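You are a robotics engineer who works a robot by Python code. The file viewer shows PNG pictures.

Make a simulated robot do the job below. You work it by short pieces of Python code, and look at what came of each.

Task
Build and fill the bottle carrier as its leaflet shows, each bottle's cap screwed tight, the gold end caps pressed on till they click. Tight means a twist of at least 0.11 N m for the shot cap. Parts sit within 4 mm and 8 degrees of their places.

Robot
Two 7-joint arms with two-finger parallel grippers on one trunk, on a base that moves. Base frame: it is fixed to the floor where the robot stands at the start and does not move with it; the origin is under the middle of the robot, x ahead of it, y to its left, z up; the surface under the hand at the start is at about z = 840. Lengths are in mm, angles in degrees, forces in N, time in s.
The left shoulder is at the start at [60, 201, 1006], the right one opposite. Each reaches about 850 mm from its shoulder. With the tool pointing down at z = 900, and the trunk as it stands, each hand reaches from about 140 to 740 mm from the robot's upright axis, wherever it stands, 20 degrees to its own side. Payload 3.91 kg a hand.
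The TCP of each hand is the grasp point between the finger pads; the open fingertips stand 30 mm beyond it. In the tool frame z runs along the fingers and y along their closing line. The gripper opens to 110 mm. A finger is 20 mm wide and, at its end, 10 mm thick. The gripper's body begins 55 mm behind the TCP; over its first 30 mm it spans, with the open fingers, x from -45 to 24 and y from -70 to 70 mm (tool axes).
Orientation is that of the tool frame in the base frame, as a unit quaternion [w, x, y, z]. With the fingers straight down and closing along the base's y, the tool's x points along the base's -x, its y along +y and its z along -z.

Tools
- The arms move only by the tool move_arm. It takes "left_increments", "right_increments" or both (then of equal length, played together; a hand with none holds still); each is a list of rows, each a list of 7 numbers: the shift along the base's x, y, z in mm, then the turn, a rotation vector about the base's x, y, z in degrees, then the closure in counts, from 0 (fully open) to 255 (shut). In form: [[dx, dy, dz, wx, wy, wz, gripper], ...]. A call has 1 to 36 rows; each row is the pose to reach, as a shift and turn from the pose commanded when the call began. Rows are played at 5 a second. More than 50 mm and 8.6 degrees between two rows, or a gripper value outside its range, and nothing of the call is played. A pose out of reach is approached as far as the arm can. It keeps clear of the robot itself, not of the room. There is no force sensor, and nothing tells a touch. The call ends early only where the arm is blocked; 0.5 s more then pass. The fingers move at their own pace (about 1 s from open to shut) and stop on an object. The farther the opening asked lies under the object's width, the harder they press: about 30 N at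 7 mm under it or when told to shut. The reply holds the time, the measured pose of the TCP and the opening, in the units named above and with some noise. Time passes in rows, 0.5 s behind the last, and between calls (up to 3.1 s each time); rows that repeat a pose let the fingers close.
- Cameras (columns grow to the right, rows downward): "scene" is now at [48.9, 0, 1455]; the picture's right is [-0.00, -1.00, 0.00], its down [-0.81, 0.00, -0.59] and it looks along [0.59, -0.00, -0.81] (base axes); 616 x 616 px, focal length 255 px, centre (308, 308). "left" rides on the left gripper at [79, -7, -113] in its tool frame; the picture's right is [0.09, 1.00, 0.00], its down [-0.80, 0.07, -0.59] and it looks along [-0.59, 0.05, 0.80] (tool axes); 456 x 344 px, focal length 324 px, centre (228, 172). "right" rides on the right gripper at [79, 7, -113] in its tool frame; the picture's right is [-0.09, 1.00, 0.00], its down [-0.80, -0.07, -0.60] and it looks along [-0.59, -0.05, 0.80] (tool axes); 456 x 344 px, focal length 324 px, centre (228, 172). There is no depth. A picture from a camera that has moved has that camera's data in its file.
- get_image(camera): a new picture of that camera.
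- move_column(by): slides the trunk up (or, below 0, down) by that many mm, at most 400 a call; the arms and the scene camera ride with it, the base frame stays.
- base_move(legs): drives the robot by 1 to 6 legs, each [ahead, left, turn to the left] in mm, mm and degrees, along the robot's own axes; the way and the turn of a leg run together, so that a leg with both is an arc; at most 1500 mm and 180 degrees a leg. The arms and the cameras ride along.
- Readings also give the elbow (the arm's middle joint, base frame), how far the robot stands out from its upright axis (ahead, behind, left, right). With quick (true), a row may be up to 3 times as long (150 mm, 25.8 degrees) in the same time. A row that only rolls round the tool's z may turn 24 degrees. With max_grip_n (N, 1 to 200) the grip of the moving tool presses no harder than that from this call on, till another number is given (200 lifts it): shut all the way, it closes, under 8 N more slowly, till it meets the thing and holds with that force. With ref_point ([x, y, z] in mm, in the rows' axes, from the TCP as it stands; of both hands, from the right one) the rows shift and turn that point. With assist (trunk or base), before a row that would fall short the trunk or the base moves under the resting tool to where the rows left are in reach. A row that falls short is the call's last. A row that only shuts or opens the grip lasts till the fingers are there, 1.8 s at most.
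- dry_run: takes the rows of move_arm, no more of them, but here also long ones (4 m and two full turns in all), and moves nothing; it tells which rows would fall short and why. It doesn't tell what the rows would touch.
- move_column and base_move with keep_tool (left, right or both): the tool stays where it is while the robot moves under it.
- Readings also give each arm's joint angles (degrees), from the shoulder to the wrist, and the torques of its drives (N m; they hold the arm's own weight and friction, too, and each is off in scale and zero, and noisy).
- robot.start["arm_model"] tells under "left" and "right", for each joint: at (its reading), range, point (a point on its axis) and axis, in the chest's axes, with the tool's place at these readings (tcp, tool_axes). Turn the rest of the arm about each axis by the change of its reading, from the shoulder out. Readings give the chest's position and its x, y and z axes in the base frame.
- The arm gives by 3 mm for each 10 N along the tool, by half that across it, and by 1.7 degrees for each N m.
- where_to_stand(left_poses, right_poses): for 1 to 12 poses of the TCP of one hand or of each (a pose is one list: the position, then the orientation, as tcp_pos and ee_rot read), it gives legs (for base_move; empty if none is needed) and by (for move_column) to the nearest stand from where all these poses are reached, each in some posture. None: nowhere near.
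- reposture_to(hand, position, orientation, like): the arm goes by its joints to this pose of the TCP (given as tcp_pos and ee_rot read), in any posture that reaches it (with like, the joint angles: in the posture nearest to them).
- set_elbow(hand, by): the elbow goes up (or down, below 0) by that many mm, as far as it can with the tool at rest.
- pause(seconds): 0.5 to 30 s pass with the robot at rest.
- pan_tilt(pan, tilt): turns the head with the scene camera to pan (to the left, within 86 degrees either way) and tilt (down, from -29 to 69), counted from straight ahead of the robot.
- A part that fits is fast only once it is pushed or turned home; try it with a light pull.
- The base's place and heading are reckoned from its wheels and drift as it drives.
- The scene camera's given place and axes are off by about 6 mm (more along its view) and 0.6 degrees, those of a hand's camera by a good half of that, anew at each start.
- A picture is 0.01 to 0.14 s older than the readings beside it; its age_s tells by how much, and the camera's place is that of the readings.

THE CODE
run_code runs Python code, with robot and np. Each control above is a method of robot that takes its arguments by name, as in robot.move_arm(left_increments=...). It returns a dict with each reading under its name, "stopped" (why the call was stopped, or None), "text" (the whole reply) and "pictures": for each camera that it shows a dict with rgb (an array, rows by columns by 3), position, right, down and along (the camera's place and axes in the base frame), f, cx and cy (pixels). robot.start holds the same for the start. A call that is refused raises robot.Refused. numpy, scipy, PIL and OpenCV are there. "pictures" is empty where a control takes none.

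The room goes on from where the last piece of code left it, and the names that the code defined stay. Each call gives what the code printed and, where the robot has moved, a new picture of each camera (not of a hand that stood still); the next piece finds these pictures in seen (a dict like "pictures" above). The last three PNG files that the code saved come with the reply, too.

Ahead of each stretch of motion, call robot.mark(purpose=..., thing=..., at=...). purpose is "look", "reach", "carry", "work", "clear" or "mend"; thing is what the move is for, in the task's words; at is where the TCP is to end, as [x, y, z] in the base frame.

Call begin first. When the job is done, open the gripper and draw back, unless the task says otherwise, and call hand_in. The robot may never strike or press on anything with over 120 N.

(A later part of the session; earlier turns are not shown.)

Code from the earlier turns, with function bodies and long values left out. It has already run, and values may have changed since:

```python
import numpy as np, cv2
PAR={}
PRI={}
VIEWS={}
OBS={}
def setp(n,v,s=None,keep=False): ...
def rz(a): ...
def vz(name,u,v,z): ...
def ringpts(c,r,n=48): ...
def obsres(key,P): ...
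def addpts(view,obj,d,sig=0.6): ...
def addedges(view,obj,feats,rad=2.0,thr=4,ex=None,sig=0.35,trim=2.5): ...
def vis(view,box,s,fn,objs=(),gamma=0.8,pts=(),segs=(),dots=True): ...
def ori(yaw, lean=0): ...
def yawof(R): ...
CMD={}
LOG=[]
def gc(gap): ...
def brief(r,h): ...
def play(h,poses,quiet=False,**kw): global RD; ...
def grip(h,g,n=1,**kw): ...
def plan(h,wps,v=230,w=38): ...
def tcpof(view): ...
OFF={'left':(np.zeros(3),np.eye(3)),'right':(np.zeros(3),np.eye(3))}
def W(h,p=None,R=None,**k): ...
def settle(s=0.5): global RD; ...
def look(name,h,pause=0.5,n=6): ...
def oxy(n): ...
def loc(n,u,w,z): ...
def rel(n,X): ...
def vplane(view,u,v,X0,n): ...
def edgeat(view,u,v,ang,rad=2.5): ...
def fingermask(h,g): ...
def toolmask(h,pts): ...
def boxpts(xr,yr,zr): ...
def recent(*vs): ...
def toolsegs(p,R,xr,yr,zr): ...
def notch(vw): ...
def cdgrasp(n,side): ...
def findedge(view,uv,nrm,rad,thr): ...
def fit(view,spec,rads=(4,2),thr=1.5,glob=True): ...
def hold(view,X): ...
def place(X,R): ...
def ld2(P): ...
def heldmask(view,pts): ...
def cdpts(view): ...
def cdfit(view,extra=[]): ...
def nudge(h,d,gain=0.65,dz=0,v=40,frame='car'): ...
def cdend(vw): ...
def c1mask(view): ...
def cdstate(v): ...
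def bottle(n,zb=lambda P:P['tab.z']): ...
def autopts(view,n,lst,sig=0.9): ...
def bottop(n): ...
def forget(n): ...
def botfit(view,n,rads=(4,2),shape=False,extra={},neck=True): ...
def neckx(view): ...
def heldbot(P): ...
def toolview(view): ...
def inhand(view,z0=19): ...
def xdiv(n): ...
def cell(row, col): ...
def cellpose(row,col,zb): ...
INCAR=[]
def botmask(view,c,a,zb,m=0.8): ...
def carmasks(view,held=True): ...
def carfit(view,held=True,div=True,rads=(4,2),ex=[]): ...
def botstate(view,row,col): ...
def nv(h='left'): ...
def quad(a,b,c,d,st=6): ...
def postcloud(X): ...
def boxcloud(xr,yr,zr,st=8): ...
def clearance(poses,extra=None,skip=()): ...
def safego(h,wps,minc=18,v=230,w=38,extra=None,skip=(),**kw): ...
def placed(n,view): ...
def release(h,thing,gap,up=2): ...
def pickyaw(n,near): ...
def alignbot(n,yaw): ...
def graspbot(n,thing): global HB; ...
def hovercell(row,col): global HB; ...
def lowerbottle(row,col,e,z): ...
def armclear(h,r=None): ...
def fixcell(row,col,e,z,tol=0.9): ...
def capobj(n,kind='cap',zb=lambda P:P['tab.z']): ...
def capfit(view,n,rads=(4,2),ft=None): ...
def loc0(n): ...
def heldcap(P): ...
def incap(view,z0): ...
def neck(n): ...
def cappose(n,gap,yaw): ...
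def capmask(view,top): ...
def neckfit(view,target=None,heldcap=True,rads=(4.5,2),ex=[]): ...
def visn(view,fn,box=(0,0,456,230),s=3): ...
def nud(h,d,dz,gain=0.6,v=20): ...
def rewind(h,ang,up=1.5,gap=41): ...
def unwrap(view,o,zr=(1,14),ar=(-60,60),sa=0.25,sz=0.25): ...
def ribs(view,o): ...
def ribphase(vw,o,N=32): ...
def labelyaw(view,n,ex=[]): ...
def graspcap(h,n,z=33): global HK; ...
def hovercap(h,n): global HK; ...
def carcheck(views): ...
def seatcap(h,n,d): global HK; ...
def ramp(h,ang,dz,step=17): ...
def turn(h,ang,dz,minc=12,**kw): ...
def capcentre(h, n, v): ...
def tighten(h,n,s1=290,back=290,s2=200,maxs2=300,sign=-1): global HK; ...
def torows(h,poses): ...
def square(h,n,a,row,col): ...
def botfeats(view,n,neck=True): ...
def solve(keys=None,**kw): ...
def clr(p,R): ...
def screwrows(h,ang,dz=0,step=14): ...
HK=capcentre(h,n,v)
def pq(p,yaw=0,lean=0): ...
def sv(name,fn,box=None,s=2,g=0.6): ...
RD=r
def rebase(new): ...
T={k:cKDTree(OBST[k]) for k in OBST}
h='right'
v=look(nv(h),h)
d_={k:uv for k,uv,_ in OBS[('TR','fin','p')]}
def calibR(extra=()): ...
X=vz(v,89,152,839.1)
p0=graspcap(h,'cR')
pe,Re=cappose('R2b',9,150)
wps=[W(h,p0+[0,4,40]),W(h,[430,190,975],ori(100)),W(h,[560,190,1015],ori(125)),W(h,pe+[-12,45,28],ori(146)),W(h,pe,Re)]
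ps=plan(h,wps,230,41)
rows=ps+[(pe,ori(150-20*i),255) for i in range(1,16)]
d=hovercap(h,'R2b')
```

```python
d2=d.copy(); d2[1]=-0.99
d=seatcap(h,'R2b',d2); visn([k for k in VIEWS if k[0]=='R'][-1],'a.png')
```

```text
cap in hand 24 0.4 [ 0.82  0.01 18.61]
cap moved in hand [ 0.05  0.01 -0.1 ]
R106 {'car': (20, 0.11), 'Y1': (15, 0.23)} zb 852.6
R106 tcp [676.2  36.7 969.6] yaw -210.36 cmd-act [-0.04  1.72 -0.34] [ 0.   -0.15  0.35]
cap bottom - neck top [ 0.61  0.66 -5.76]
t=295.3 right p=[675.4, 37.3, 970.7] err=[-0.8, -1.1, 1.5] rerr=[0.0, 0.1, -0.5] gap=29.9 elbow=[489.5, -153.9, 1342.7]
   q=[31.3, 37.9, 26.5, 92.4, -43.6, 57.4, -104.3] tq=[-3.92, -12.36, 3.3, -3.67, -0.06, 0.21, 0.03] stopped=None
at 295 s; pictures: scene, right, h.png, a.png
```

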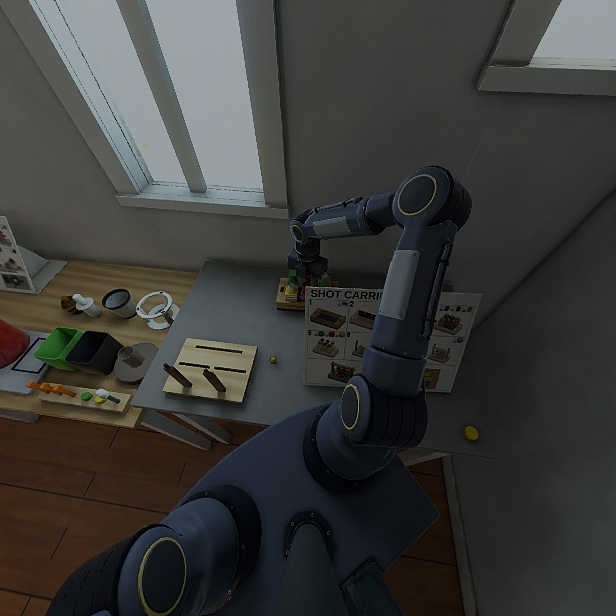

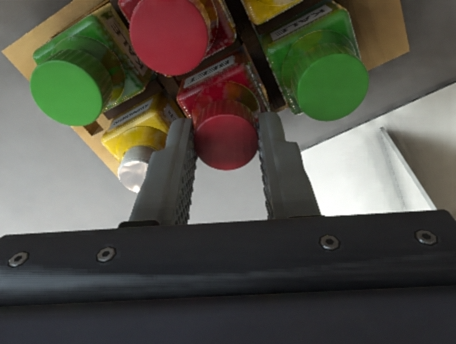

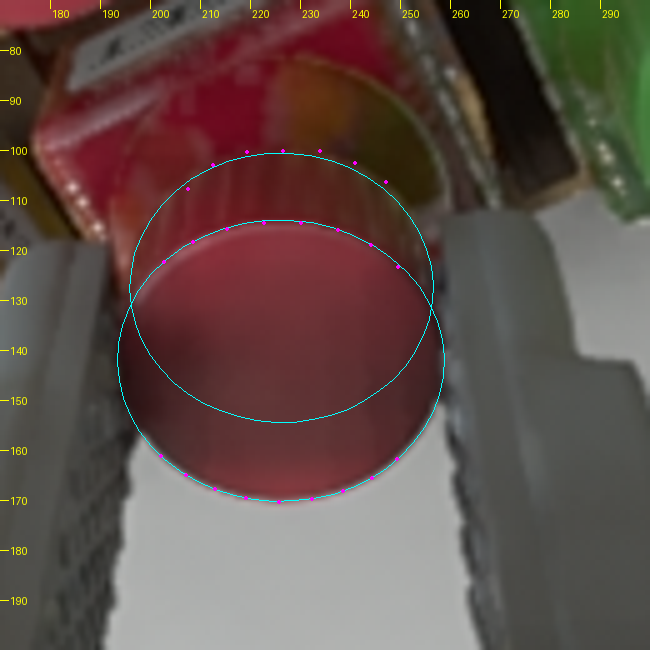

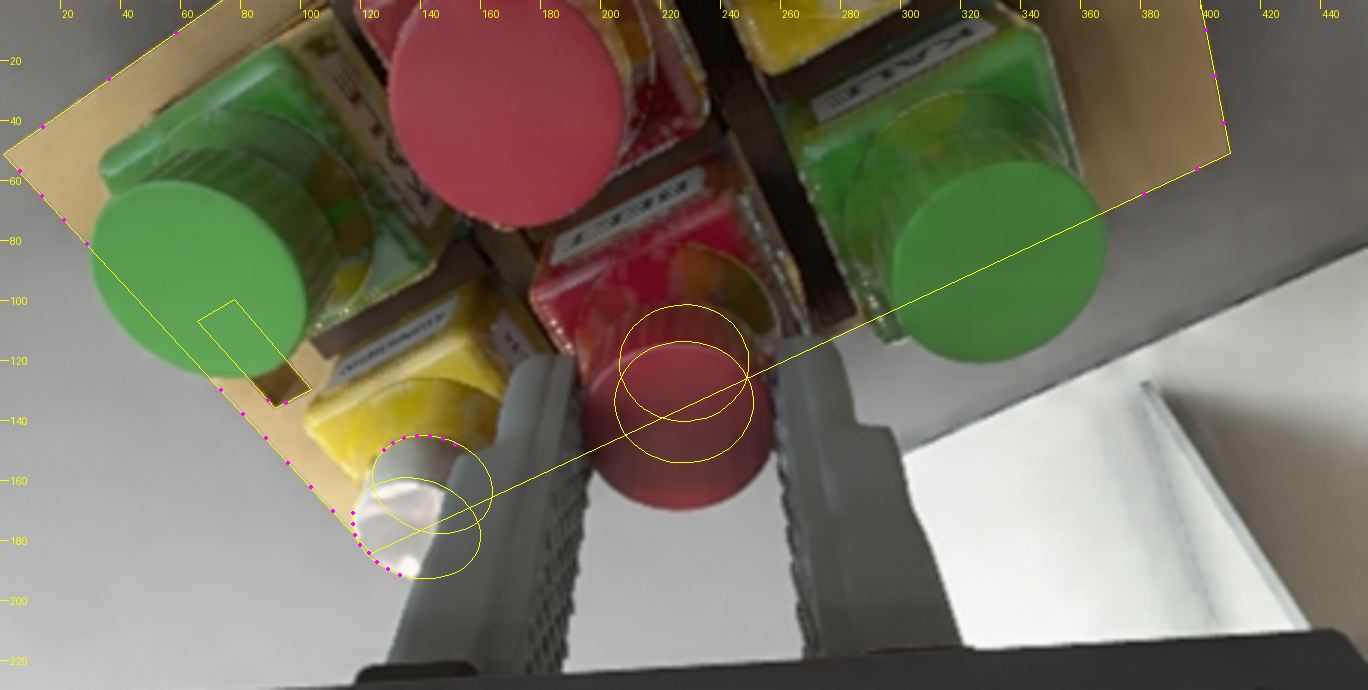

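```python
def lastv(h): return [k for k in VIEWS if k[0]==('L' if h=='left' else 'R')][-1]
def tighten2(h,n,s1=290,back=290,s2=230,maxs2=300,sign=1,zero=0.03,freez=1.2,tot0=0):
    global HK
    r=turn(h,s1,-s1/110,quiet=True); print(brief(r,h)); armclear(h); tot=s1+tot0
    v=look(nv(h),h,pause=0); d=neckfit(v,n,rads=(4,2))
    assert sign*r[h+'_joint torques'][6]-zero<0.13 and d[2]<-7.3
    c=CMD[h]; C=c['p']+c['R']@(HK*[1,1,0]); k=int(np.ceil(back/22)); up=np.clip(freez-OFF[h][0][2],0,2.5)
    rows=[(c['p']+[0,0,up],c['R'],gc(41))]+[(c['p']+(C-c['p'])*min(1,i/4)+[0,0,up],rz(back*i/k)@c['R'],gc(41)) for i in range(1,k+1)]
    assert clearance(rows)>12
    t=robot.dry_run(**{h+'_increments':torows(h,rows)})['text']; assert 'every row is in reach' in t,t
    play(h,rows,quiet=True); grip(h,255,quiet=True)
    v=look(nv(h),h,pause=0); HK=capcentre(h,n,v)
    r=turn(h,s2,-s2/100,quiet=True); tot+=s2; done=s2
    while True:
        tq=sign*r[h+'_joint torques'][6]-zero; print(tot,'torque',round(tq,3),'z',r[h+'_tcp_pos'][2],'j7',r[h+'_joint angles'][6])
        if tq>=0.18 or done>=maxs2: break
        a=min(maxs2-done,24 if tq<0.10 else 12); rows=screwrows(h,a,dz=-a/200,step=12); assert clearance(rows)>12
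        r=play(h,rows,quiet=True); tot+=a; done+=a
    v=look(nv(h),h,pause=0.5); print('torque again',sign*RD[h+'_joint torques'][6]-zero); neckfit(v,n,rads=(4,2))
    X=tcpof(v)[0]+tcpof(v)[1]@HK; PAR[n+'.x'],PAR[n+'.y']=X[:2]; PAR[n+'.a']=PAR['car.a']-5
    a=labelyaw(v,n); vis(v,(130,10,350,210),5,'a.png',[n]); return a
robot.mark(purpose="work",thing="red cap",at=(CMD[h]['p']-[0,0,5.5]).tolist())
a=tighten2(h,'R2b',s1=280,back=290,s2=240)
```

```text
clearance {'leaf': (22, 8), 'wall': (86, 0), 'sill': (77, 17), 'p1': (283, 12), 'p2': (341, 11), 'side': (642, 3)}
t=299.3 right p=[677.0, 35.7, 967.6] err=[0.6, -1.7, 0.9] rerr=[-0.0, -0.3, -0.1] gap=29.9 elbow=[451.1, -4.1, 1388.2]
   q=[-11.7, 40.4, -36.3, 92.9, 4.6, 46.5, 140.5] tq=[-4.2, -10.47, -0.3, -5.25, -0.04, 0.28, 0.01] stopped=None
arm axis to leaflet: upper 242.0 fore 146.0
R107 {'car': (16, 0.28), 'Y2': (27, 0.37), 'Y1': (27, 0.85)} zb 852.6
R107 tcp [675.6  36.9 968.1] yaw -130.12 cmd-act [ 0.75  0.47 -1.38] [0.02 0.41 0.11]
cap bottom - neck top [ 0.01  1.91 -7.26]
Traceback (most recent call last):
  File "code113", line 23, in <module>
    a=tighten2(h,'R2b',s1=280,back=290,s2=240)
  File "code113", line 6, in tighten2
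    assert sign*r[h+'_joint torques'][6]-zero<0.13 and d[2]<-7.3
           ^^^^^^^^^^^^^^^^^^^^^^^^^^^^^^^^^^^^^^^^^^^^^^^^^^^^^
AssertionError
at 299 s; pictures: scene, right
```

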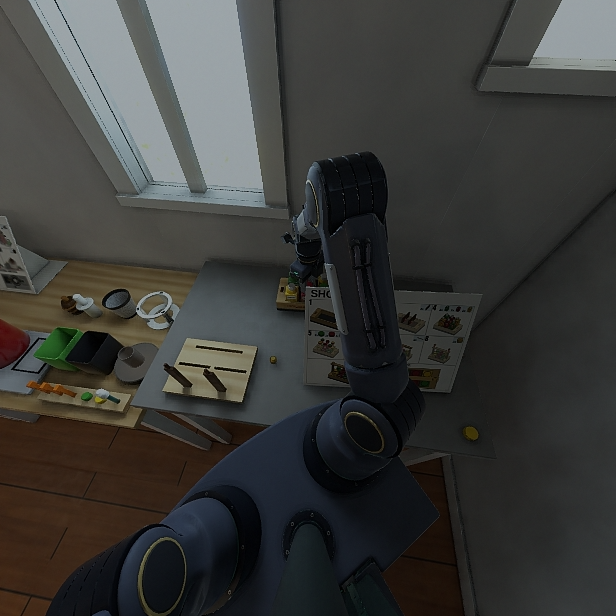

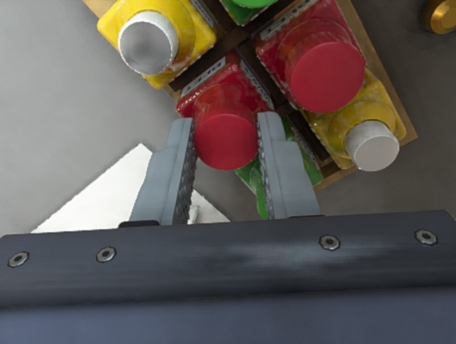

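```python
def stroke2(h,n,tot,back=290,s2=230,maxs2=300,sign=1,zero=0.02,freez=1.2):
    global HK
    c=CMD[h]; C=c['p']+c['R']@(HK*[1,1,0]); k=int(np.ceil(back/22)); up=np.clip(freez-OFF[h][0][2],0,2.5)
    rows=[(c['p']+[0,0,up],c['R'],gc(41))]+[(c['p']+(C-c['p'])*min(1,i/4)+[0,0,up],rz(back*i/k)@c['R'],gc(41)) for i in range(1,k+1)]
    assert clearance(rows)>12
    t=robot.dry_run(**{h+'_increments':torows(h,rows)})['text']; assert 'every row is in reach' in t,t
    play(h,rows,quiet=True); r=grip(h,255,quiet=True); print(brief(r,h))
    v=look(nv(h),h,pause=0); neckfit(v,rads=(4,2)); HK=capcentre(h,n,v)
    r=turn(h,s2,-s2/100,quiet=True); tot+=s2; done=s2
    while True:
        tq=sign*r[h+'_joint torques'][6]-zero; print(tot,'torque',round(tq,3),'z',r[h+'_tcp_pos'][2],'j7',r[h+'_joint angles'][6])
        if tq>=0.18 or done>=maxs2: break
        a=min(maxs2-done,24 if tq<0.10 else 12); rows=screwrows(h,a,dz=-a/200,step=12); assert clearance(rows)>12
        r=play(h,rows,quiet=True); tot+=a; done+=a
    v=look(nv(h),h,pause=0.5); print('torque again',sign*RD[h+'_joint torques'][6]-zero); neckfit(v,n,rads=(4,2))
    X=tcpof(v)[0]+tcpof(v)[1]@HK; PAR[n+'.x'],PAR[n+'.y']=X[:2]; PAR[n+'.a']=PAR['car.a']-5
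    a=labelyaw(v,n); vis(v,(130,10,350,210),5,'a.png',[n]); return a
a=stroke2(h,'R2b',280,back=290,s2=245,freez=0.5)
```

```text
clearance {'leaf': (21, 7), 'wall': (83, 14), 'sill': (77, 0), 'p1': (283, 5), 'p2': (340, 3), 'side': (641, 11)}
t=304.1 right p=[678.0, 37.4, 967.9] err=[1.1, -0.6, -0.7] rerr=[-0.2, 0.3, -0.0] gap=30.4 elbow=[495.3, -158.0, 1339.6]
   q=[32.6, 38.9, 28.7, 91.8, -45.4, 58.7, -113.7] tq=[-4.05, -12.28, 3.93, -4.42, -0.01, 0.0, -0.01] stopped=None
R108 {'car': (44, 0.27), 'Y2': (6, 0.31), 'Y1': (20, 0.31)} zb 852.6
R108 tcp [678.6  36.8 968.2] yaw -200.03 cmd-act [-1.72  1.18  0.34] [ 0.38 -0.17  0.02]
cap x -0.69 17 0.72
clearance {'leaf': (21, 10), 'wall': (83, 0), 'sill': (96, 0), 'p1': (282, 11), 'p2': (339, 13), 'side': (641, 5)}
525 torque 0.06 z 966.6 j7 103.8
clearance {'leaf': (62, 1), 'wall': (127, 1), 'sill': (108, 0), 'p1': (317, 1), 'p2': (359, 0), 'side': (696, 1)}
549 torque 0.23 z 966.7 j7 123.2
torque again 0.13
R109 {'Y2': (20, 0.46), 'Y1': (19, 0.64)} zb 852.6
R109 tcp [676.5  37.4 966.8] yaw -108.81 cmd-act [-0.07  1.44 -0.85] [-0.04  0.37 -0.2 ]
cap bottom - neck top [ 0.16  1.19 -8.49]
R2b labels 20 0.11 in carrier [-27.01  -0.34 942.34] yaw -5.3
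at 309 s; pictures: scene, right, a.png
```

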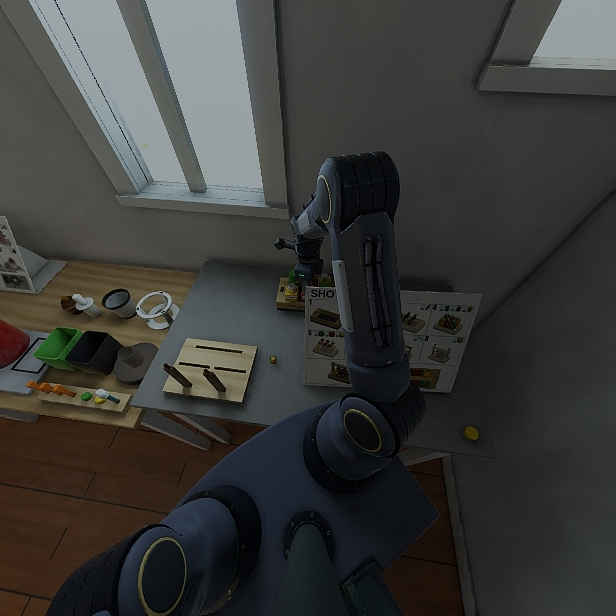

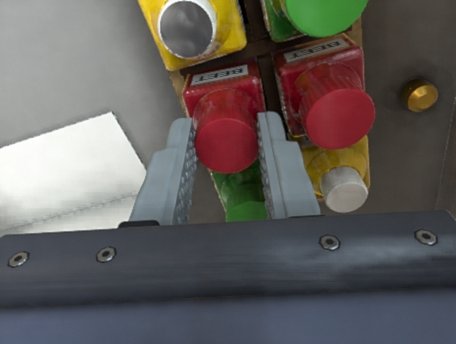

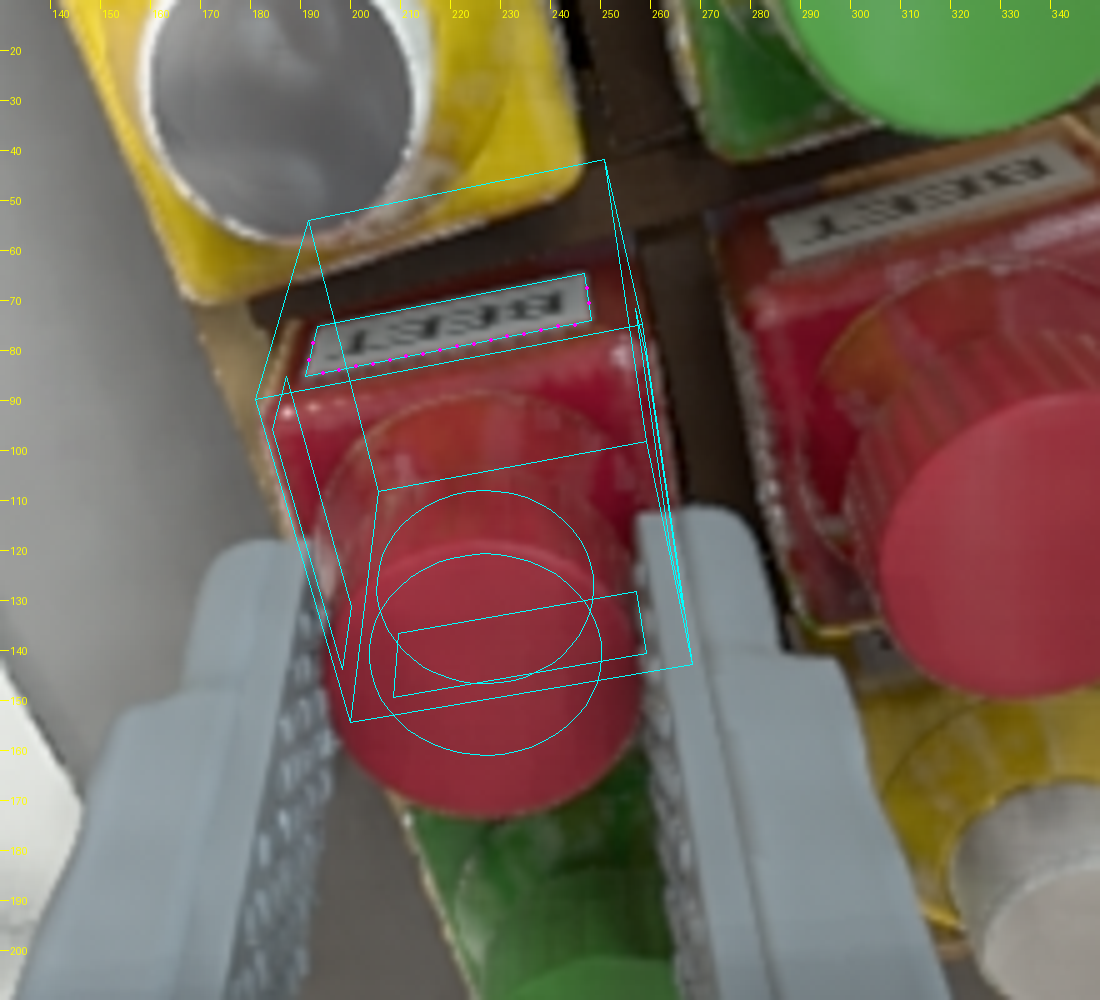

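```python
def tqavg(h,k=2):
    global RD
    t=[RD[h+'_joint torques'][6]]
    for i in range(k): RD=robot.pause(seconds=0.5); t.append(RD[h+'_joint torques'][6])
    print('j7 torque',t,'mean',np.mean(t).round(3)); return np.mean(t)
rows=screwrows(h,12,dz=-0.06,step=12); r=play(h,rows,quiet=True); print(brief(r,h)); tqavg(h,2)
v=look(nv(h),h,pause=0); neckfit(v,'R2b',rads=(4,2)); a=labelyaw(v,'R2b')
print([round(l[1][h+'_joint torques'][6],2) if isinstance(l,tuple) else None for l in LOG[-3:]] if False else '')
print([ (k,VIEWS[k]['rd']['right_joint torques'][6]) for k in VIEWS if 'rd' in VIEWS[k] and VIEWS[k]['rd'] and k[0] in 'LR' and k[1:].isdigit() and int(k[1:])>=85])
```

```text
t=309.7 right p=[676.3, 38.2, 966.7] err=[-0.3, -0.6, 0.8] rerr=[0.1, -0.4, 0.2] gap=30.1 elbow=[453.3, -12.6, 1385.6]
   q=[-10.1, 39.8, -33.8, 92.6, 2.3, 46.3, 133.0] tq=[-4.5, -10.41, -0.43, -3.39, 0.52, 1.4, 0.2] stopped=None
j7 torque [0.2, 0.22, 0.19] mean 0.203
R110 {'car': (8, 0.22), 'Y2': (27, 0.39), 'Y1': (27, 0.74)} zb 852.6
R110 tcp [677.5  37.5 967. ] yaw -120.75 cmd-act [-0.91  1.27 -1.1 ] [-0.11  0.41 -0.26]
cap bottom - neck top [ 0.89  1.11 -8.29]
R2b labels 20 0.2 in carrier [-27.32  -0.69 942.34] yaw -5.9

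[('L85', -0.02), ('L86', -0.01), ('L87', -0.04), ('L88', 0.01), ('L89', 0.03), ('L90', 0.01), ('L91', 0.02), ('L92', 0.03), ('L93', -0.01), ('L94', 0.05), ('L95', 0.03), ('L96', 0.0), ('L97', 0.05), ('L98', 0.0), ('L99', 0.01), ('L100', 0.01), ('L101', 0.04), ('R101', 0.04), ('R102', -0.01), ('L102', -0.01), ('R103', 0.01), ('R104', 0.0), ('R105', 0.01), ('R106', 0.03), ('R107', 0.01), ('R108', -0.01), ('R109', 0.15), ('R110', 0.19)]
at 311 s; pictures: scene, right
```

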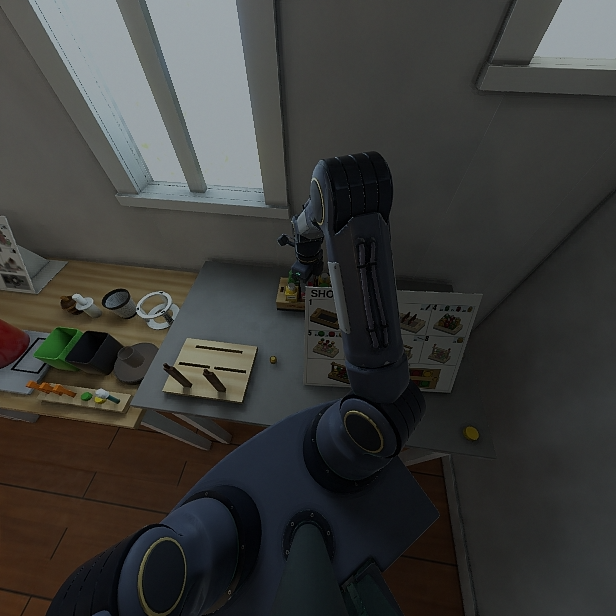

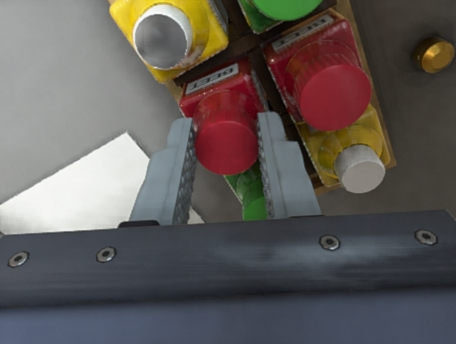

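```python
print(cell(-1,0),cell(1,1))
square(h,'R2b',a,-1,0)
p0=CMD[h]['p'].copy(); y0=yawof(CMD[h]['R']); cy=loc0('cY2'); print(y0,cy)
for yw in range(-200,-100,15): print(yw,clr(cy+[0,0,33],ori(yw)),clr(cy+[0,0,110],ori(yw)))
wps=[W(h,p0+[0,0,2],g=gc(41)),W(h,p0+[2,-2,35],ori(y0)),W(h,[675,-100,1005],ori(-150),g=gc(55)),W(h,cy+[12,15,115],ori(-188)),W(h,cy+[0,0,72],ori(-190))]
ps=plan(h,wps+[W(h,cy+[0,0,33],ori(-190))],230,41); print(len(ps),clearance(ps)); print(robot.dry_run(right_increments=torows(h,ps))['text'])
```

```text
(np.float64(-26.414066065308564), np.float64(-0.7753540036015618)) (np.float64(25.46011978718471), np.float64(52.019055525600905))
R111 {'car': (1, 0.38), 'Y2': (27, 0.4), 'Y1': (21, 0.9)} zb 852.6
R111 tcp [675.8  39.1 968. ] yaw -115.35 cmd-act [ 0.55 -1.2  -1.26] [-0.05  0.11  0.29]
torque -0.06
R2b labels 20 0.21 in carrier [-29.35   0.14 942.34] yaw -0.7
-115.06696214785129 [ 614.92 -227.94  839.09]
-200 {'leaf': 49, 'wall': 99, 'sill': 333} {'leaf': 45, 'wall': 99, 'sill': 323}
-185 {'leaf': 49, 'wall': 101, 'sill': 324} {'leaf': 49, 'wall': 101, 'sill': 319}
-170 {'leaf': 49, 'wall': 99, 'sill': 302} {'leaf': 44, 'wall': 99, 'sill': 296}
-155 {'leaf': 49, 'wall': 105, 'sill': 288} {'leaf': 35, 'wall': 105, 'sill': 282}
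-140 {'leaf': 49, 'wall': 118, 'sill': 284} {'leaf': 30, 'wall': 118, 'sill': 278}
-125 {'leaf': 49, 'wall': 139, 'sill': 288} {'leaf': 31, 'wall': 139, 'sill': 282}
-110 {'leaf': 49, 'wall': 142, 'sill': 284} {'leaf': 36, 'wall': 142, 'sill': 278}
clearance {'leaf': (51, 13), 'wall': (70, 6), 'sill': (83, 2), 'p1': (321, 0), 'p2': (380, 0), 'side': (413, 13)}
14 51
every row is in reach
at 311 s; pictures: scene, right
```

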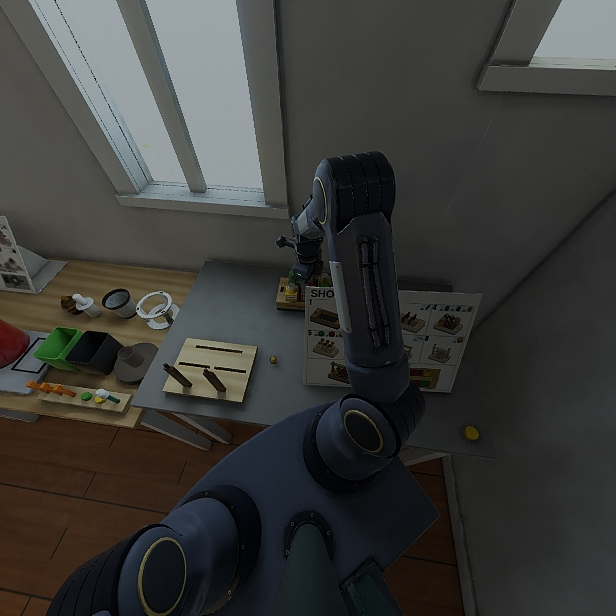

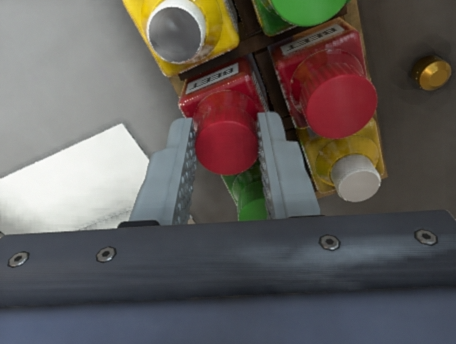

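```python
visn('R111','a.png'); visn('R107','b.png'); print({n:rel('car',neck(n)).round(1) for n in INCAR})
print([np.round([PAR[f'v.{v_}.{i}'] for i in range(6)],2) for v_ in('R105','R106','R107','R108','R109','R110','R111')])
```

```text
{'R1b': array([ 25.3,  -0.4, 942.3]), 'G1': array([ 24.5,  50.7, 942.3]), 'Y2': array([ 26. , -52.8, 942.3]), 'G2': array([-26.7, -51.2, 942.3]), 'R2b': array([-29.4,   0.1, 942.3]), 'Y1': array([-27.8,  53.7, 942.3])}
[array([ 0.07, -0.  ,  0.07,  0.2 , -0.69, -0.85]), array([ 0.08, -0.02,  0.05, -0.04, -0.98, -1.08]), array([ 0.1 ,  0.06,  0.08,  1.25, -0.89, -1.05]), array([ 0.13, -0.03,  0.05, -0.15, -1.43, -0.21]), array([ 0.07, -0.05,  0.  , -0.53, -0.86,  0.01]), array([ 0.14,  0.  ,  0.  , -0.03, -1.14, -1.04]), array([ 0.06,  0.03,  0.03,  0.72, -0.33, -0.5 ])]
at 311 s; pictures: a.png, b.png
```

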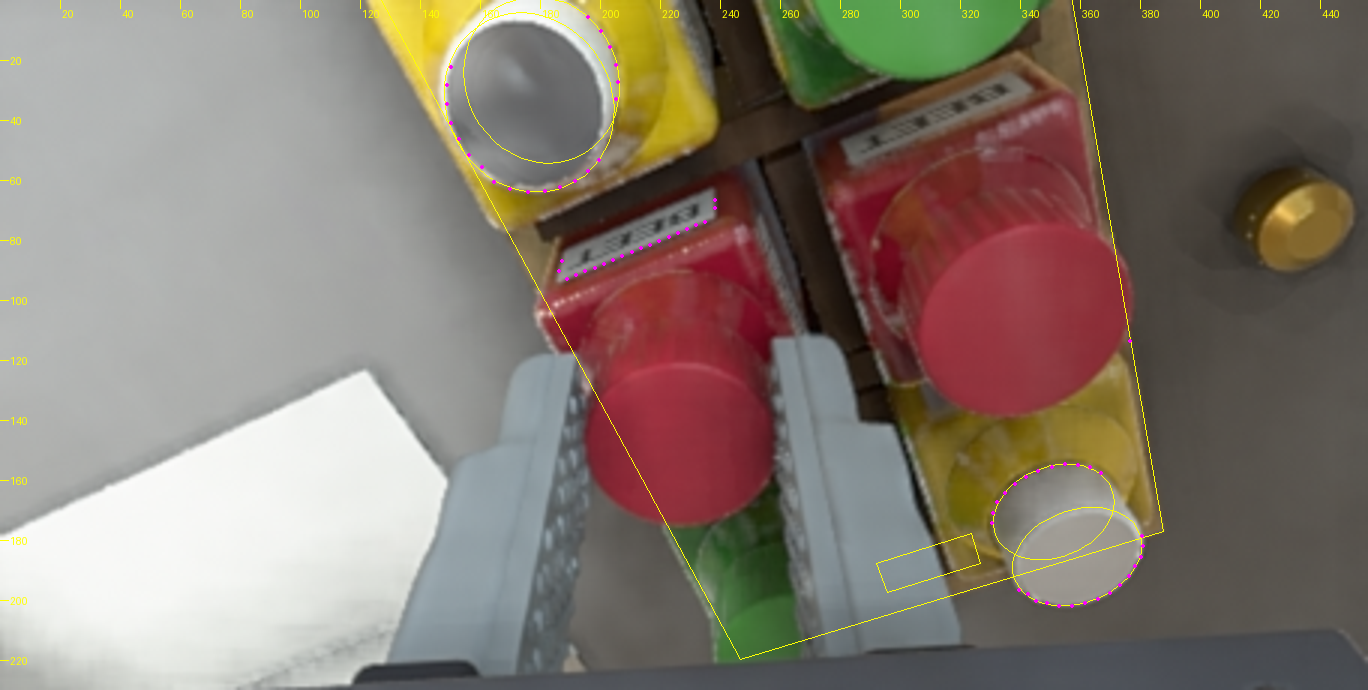

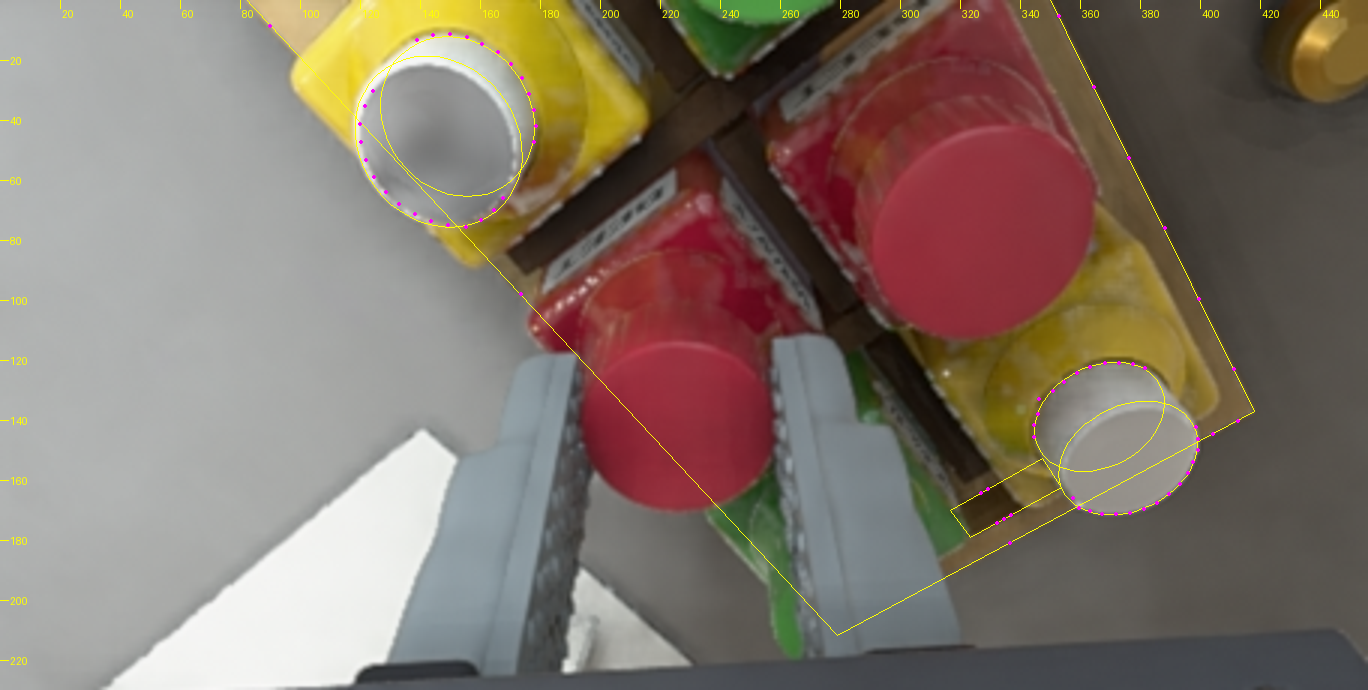

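```python
calibR()
X=vz('R111',433.5,74,839.1+18); setp('g2.x',X[0],3); setp('g2.y',X[1],3); capobj('g2','gold'); print('gold2',X)
p0=release(h,'red cap',41)
robot.mark(purpose="reach",thing="yellow cap",at=(cy+[0,0,33]).tolist())
wps=[W(h,p0+[2,-2,35],ori(y0)),W(h,[675,-100,1005],ori(-150),g=gc(55)),W(h,cy+[12,15,125],ori(-186)),W(h,cy+[0,0,82],ori(-188))]
r=safego(h,wps,w=41); armclear(h)
v=look(nv(h),h); capfit(v,'cY2'); vis(v,(0,0,456,230),3,'a.png',['cY2'])
```

```text
c.right [ 0.39  0.14 -0.35  0.65 -1.32  1.31] TR [-0.02 -0.01 -0.01 -0.16  0.41  0.08] car [702.32  32.92] -6.955494742870508
gold2 [799.98 -31.03 857.1 ]
clearance {'leaf': (51, 11), 'wall': (70, 5), 'sill': (85, 2), 'p1': (321, 0), 'p2': (380, 0), 'side': (412, 11)}
t=315.1 right p=[615.3, -228.9, 920.7] err=[-0.2, 0.2, 0.9] rerr=[0.1, 0.4, 0.1] gap=55.2 elbow=[472.3, -110.0, 1373.5]
   q=[16.6, 34.0, -46.9, 102.5, 20.6, 37.7, 148.4] tq=[-3.24, -10.49, -1.89, -3.89, 0.01, 0.0, -0.05] stopped=None
arm axis to leaflet: upper 225.0 fore 99.0
R112 cY2 22 1.53 [ 616.25 -226.82]
R112 tcp [ 614.4 -229.5  920.8] yaw -187.66 cmd-act [ 1.11  0.31 -0.95] [ 0.01 -0.27 -0.27]
tcp-cap [-1.89 -2.63 81.69]
at 316 s; pictures: scene, right, a.png
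```

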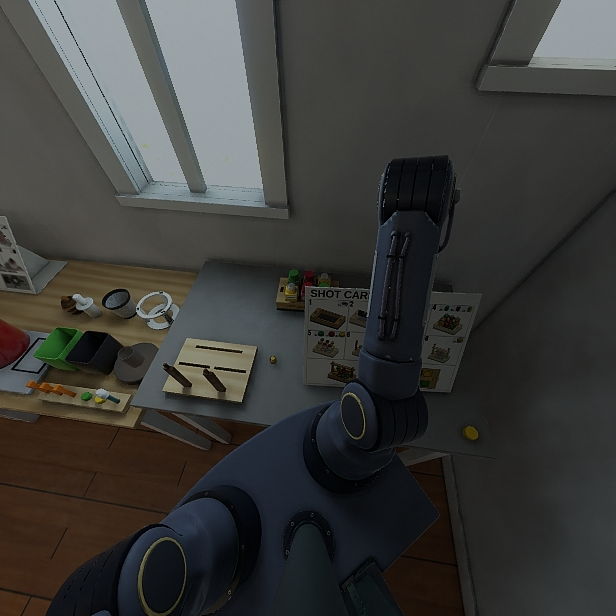

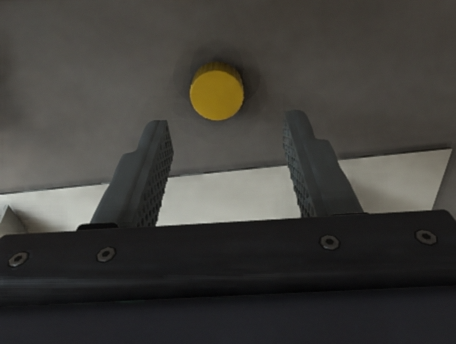

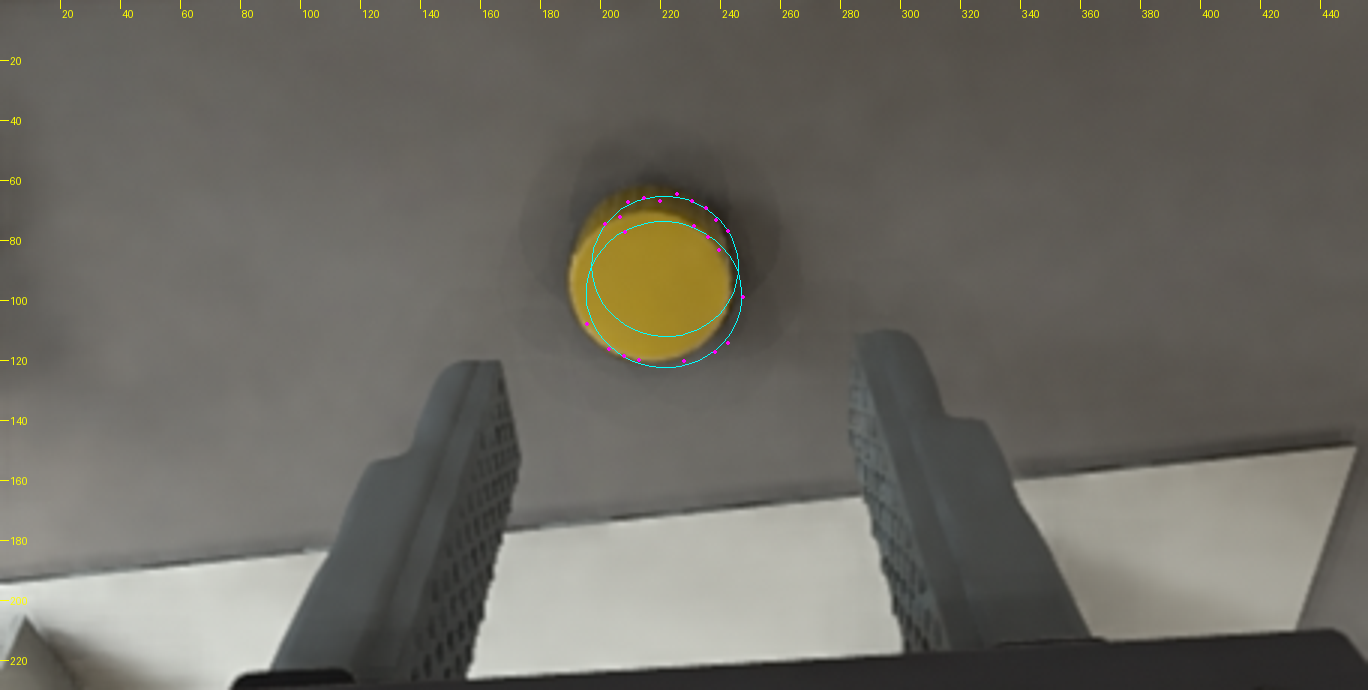

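```python
X=vz(v,216.5,95,PAR['tab.z']+PAR['cap.h']); setp('cY2.x',X[0],4); setp('cY2.y',X[1],4)
for i in range(6): PAR[f'v.{v}.{i}']=0
capfit(v,'cY2',ft=[['top',-180,180]]); vis(v,(160,40,280,140),7,'a.png',['cY2'])
E=np.array(RD['right_elbow']); Wp=loc0('cY2')+[0,0,33+205]; t=np.linspace(0,1,30)[:,None]; E2=E+[8,0,-25]
print(T['leaf'].query(E2+(Wp-E2)*t)[0].min())
```

```text
R112 cY2 30 0.25 [ 618.8  -224.59]
R112 tcp [ 614.4 -229.5  920.3] yaw -187.66 cmd-act [ 1.03  0.32 -0.43] [ 0.01 -0.25 -0.27]
tcp-cap [-4.36 -4.86 81.17]
78.61027253588266
at 316 s; pictures: a.png
```

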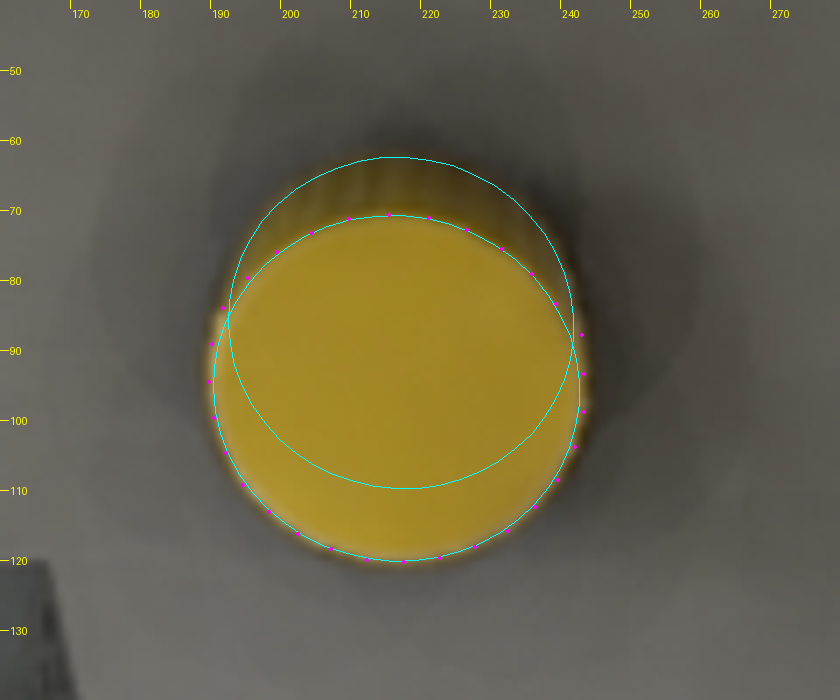

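```python
p0=graspcap(h,'cY2'); armclear(h)
pe,Re=cappose('Y2',9,150)
wps=[W(h,p0+[6,3,45]),W(h,[665,-190,975],ori(-150)),W(h,[700,-130,1005],ori(-50)),W(h,[712,-75,1010],ori(50)),W(h,pe+[-2,-14,16],ori(135)),W(h,pe,Re)]
ps=plan(h,wps,230,100); print(len(ps),clearance(ps))
rw=np.array(torows(h,ps)); print(np.round(np.diff(rw[:,:6],axis=0),1))
rows=ps+[(pe,ori(150-20*i),255) for i in range(1,16)]
clearance(rows[len(ps):])
print(robot.dry_run(right_increments=torows(h,ps))['text'])
```

```text
t=319.4 right p=[618.0, -226.1, 872.0] err=[-1.8, -1.8, 0.3] rerr=[-0.2, 0.2, -0.2] gap=30.2 elbow=[498.2, -114.2, 1342.9]
   q=[22.1, 40.6, -41.5, 101.5, 25.8, 31.7, 145.3] tq=[-3.68, -11.27, -2.34, -3.35, -0.04, 0.17, 0.07] stopped=None
cap in hand 24 0.81 [ 0.51 -0.02 17.73]
arm axis to leaflet: upper 202.0 fore 82.0
clearance {'leaf': (57, 0), 'wall': (28, 19), 'sill': (95, 19), 'p1': (408, 15), 'p2': (460, 19), 'side': (419, 0)}
20 28
[[  9.5   6.   36.9   0.   -0.    4.6]
 [ 20.   16.   29.9   0.   -0.2  19.3]
 [ 16.3  14.8  23.    0.   -0.1  19.3]
 [  6.8  11.6   5.8   0.    0.   19.3]
 [  6.8  11.6   5.8   0.    0.   19.3]
 [  6.8  11.6   5.8   0.    0.   19.3]
 [  6.8  11.6   5.8   0.    0.   19.3]
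 [  6.3  11.5   5.3   0.    0.1  19.3]
 [  2.3  10.6   1.    0.    0.1  19.3]
 [  2.3  10.6   1.    0.    0.1  19.3]
 [  2.3  10.6   1.    0.    0.1  19.3]
 [  2.3  10.6   1.   -0.    0.1  19.3]
 [  2.3  10.6   1.   -0.    0.2  19.3]
 [  1.9   8.9  -2.2  -0.    0.2  19.3]
 [  1.9   8.8  -2.4  -0.    0.3  19.3]
 [  1.9   8.8  -2.4  -0.    0.5  19.3]
 [  1.9   8.8  -2.4  -0.1   0.8  19.3]
 [  2.   12.2 -10.3  -0.1   1.7  17.7]
 [  0.9   6.   -6.8  -0.1   1.3   6.4]]
clearance {'leaf': (72, 6), 'wall': (38, 14), 'sill': (54, 14), 'p1': (358, 8), 'p2': (417, 10), 'side': (590, 3)}
every row is in reach
at 319 s; pictures: scene, right, h.png
```

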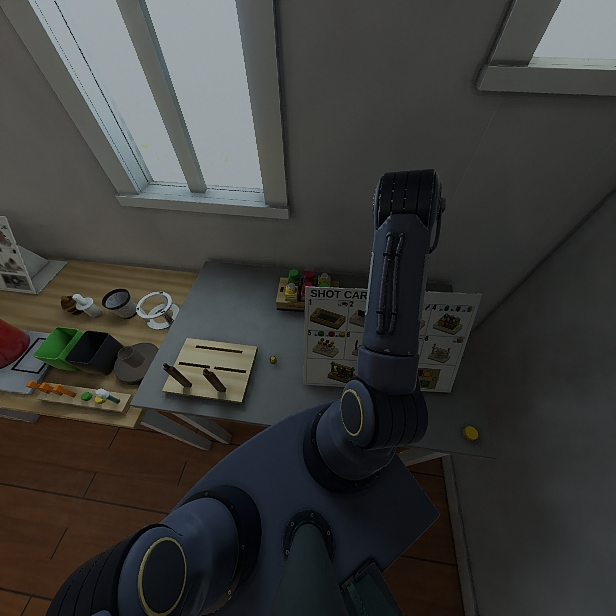

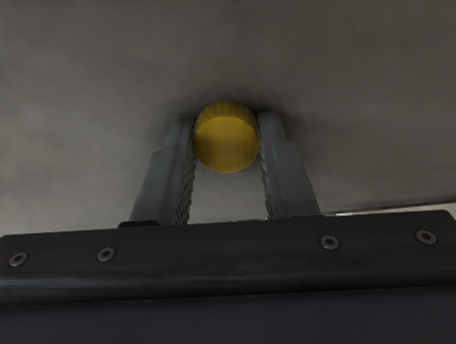

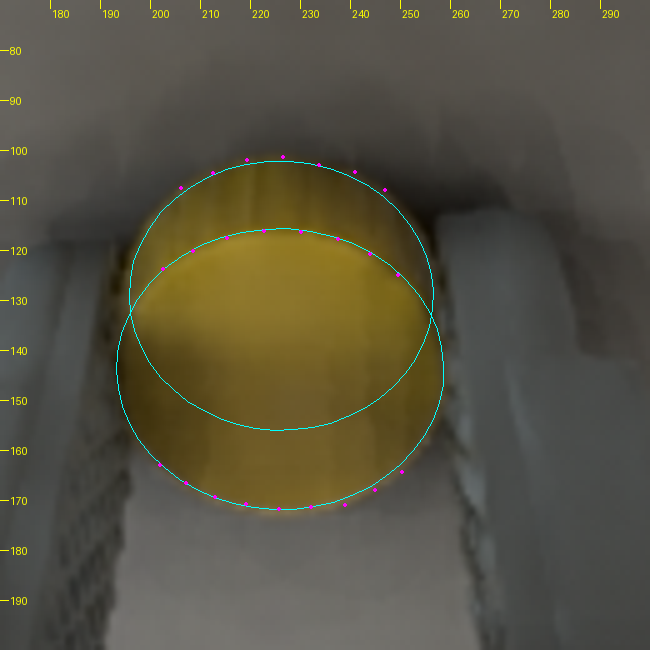

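```python
robot.mark(purpose="carry",thing="yellow cap",at=(pe-[0,0,16]).tolist())
r=safego(h,wps,w=100); armclear(h)
d=hovercap(h,'Y2')
```

```text
clearance {'leaf': (57, 0), 'wall': (28, 19), 'sill': (95, 19), 'p1': (408, 15), 'p2': (460, 19), 'side': (419, 0)}
Traceback (most recent call last):
  File "code121", line 2, in <module>
    r=safego(h,wps,w=100); armclear(h)
  File "code53", line 31, in safego
    return play(h,ps,**kw)
Refused: row 3 steps farther than a row can; nothing moved
at 319 s; pictures: scene
```

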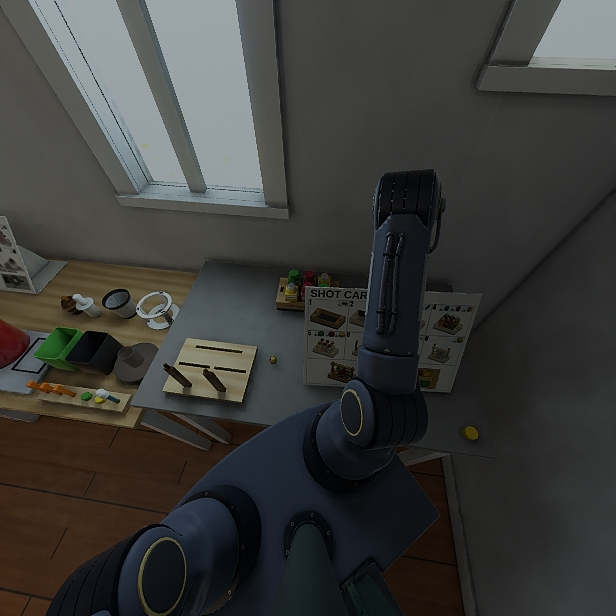

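```python
def rollrows(P,ang,step=22):
    p,R,g=P; k=int(np.ceil(abs(ang)/step)); return [(p,R@rz(-ang*i/k),g) for i in range(1,k+1)]
def runrows(h,ps,minc=18,extra=None,skip=(),**kw):
    assert clearance(ps,extra,skip)>=minc,'too close'
    k=int(np.ceil(len(ps)/36)); t=robot.dry_run(**{h+'_increments':torows(h,ps[::-1][::k][::-1])})['text']; assert 'every row is in reach' in t,t
    return play(h,ps,**kw)
pe,Re=cappose('Y2',9,140)
wps=[W(h,p0+[6,3,45],ori(-182)),W(h,[660,-185,965],ori(-155)),W(h,[700,-110,1005],ori(-120)),W(h,pe+[-3,-22,12],ori(-92)),W(h,pe,ori(-75))]
ps=plan(h,wps,200,41); ps+=rollrows(ps[-1],215); print(len(ps),yawof(ps[-1][1]))
r=runrows(h,ps); armclear(h)
d=hovercap(h,'Y2')
```

```text
26 -220.18656316871068
clearance {'leaf': (56, 0), 'wall': (31, 25), 'sill': (84, 18), 'p1': (359, 16), 'p2': (417, 17), 'side': (417, 0)}
t=325.1 right p=[723.6, -22.1, 982.8] err=[0.4, -0.1, -0.1] rerr=[-0.1, 0.1, -0.4] gap=30.2 elbow=[485.0, -163.5, 1339.1]
   q=[35.0, 37.6, 22.6, 82.9, -38.2, 61.0, -108.2] tq=[-4.67, -13.16, 3.21, -4.39, 0.03, 0.14, 0.03] stopped=None
arm axis to leaflet: upper 203.0 fore 176.0
cap in hand 24 0.64 [ 0.93  0.06 16.44]
R114 {'car': (63, 0.36), 'Y2': (10, 1.3)} zb 852.6
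R114 tcp [722.5 -22.9 983.8] yaw -220.4 cmd-act [ 0.77  0.9  -0.92] [ 0.27 -0.1   0.22]
cap bottom - neck top [ 0.79 -0.94 10.78]
at 326 s; pictures: scene, right, h.png, a.png
```

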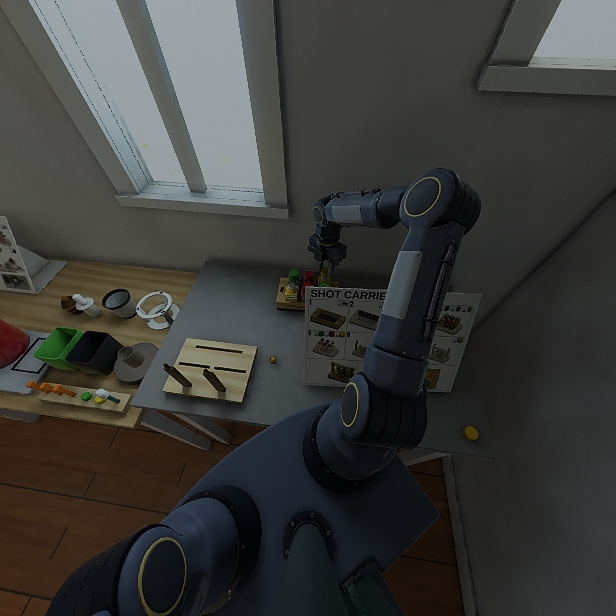

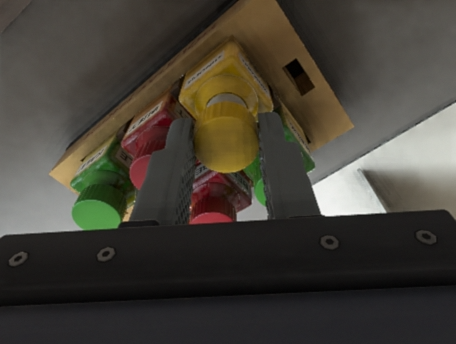

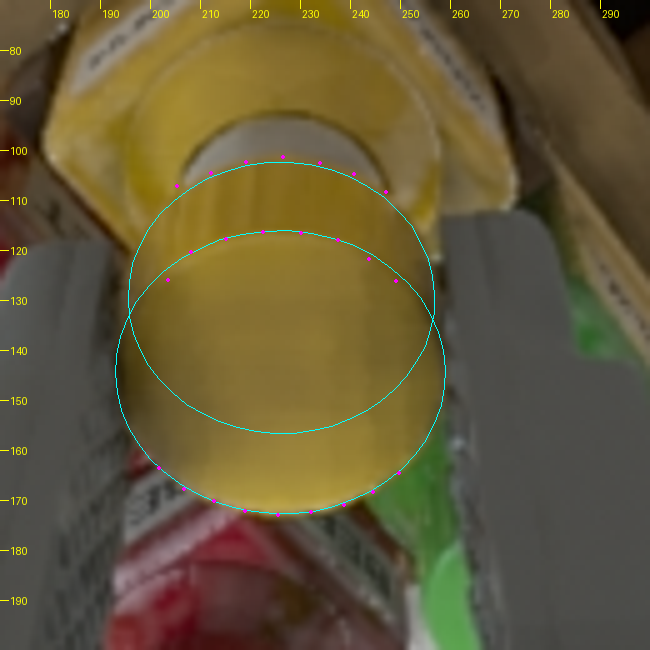

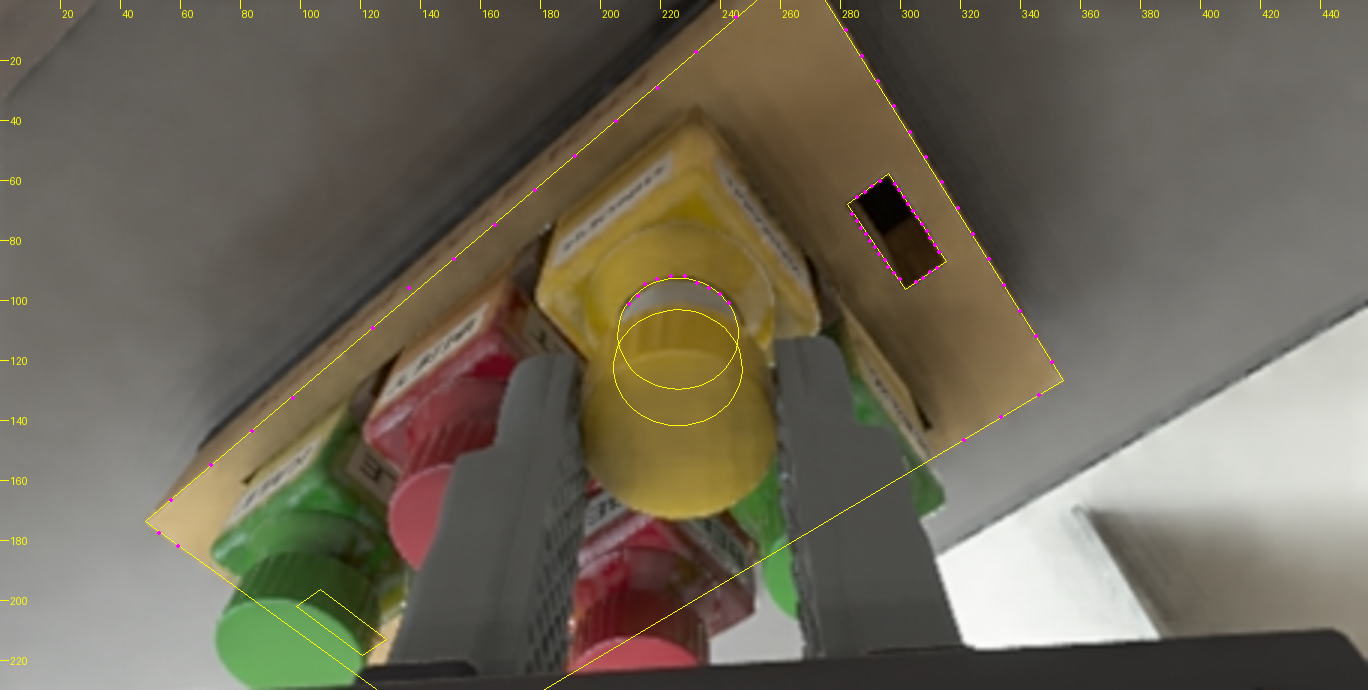

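```python
v=lastv(h); HK[2]=18.3; HK=capcentre(h,'Y2',v)
def neckonly(v,n):
    p,R=tcpof(v); M=[heldmask(v,np.vstack([ringpts([0,0,z],15.6,16)+HK for z in(0,14.5)])@R.T+p)]
    for k in [k for k in OBS if k[1]==n]: del OBS[k]
    PRI[n+'.x']=(PAR[n+'.x'],1.5); PRI[n+'.y']=(PAR[n+'.y'],1.5)
    for rad in(3,1.5):
        addedges(v,n,[['nb',105,255]],rad=rad,thr=2.5,ex=M)
        solve([(v,n,'e')],free=lambda m:m in(n+'.x',n+'.y'),it=5,verbose=False)
    r=obsres((v,n,'e'),PAR); d=p+R@HK-neck(n); d[2]-=PAR['cap.h']; print(n,len(r),np.median(np.abs(r)).round(2),rel('car',neck(n)),'cap-neck',d); return d
d=neckonly(v,'Y2'); visn(v,'a.png',(170,60,290,180),8)
```

```text
cap x -0.44 17 0.72
Y2 12 0.2 [ 26.22 -52.69 942.34] cap-neck [ 0.18 -0.14  8.91]
at 326 s; pictures: a.png
```

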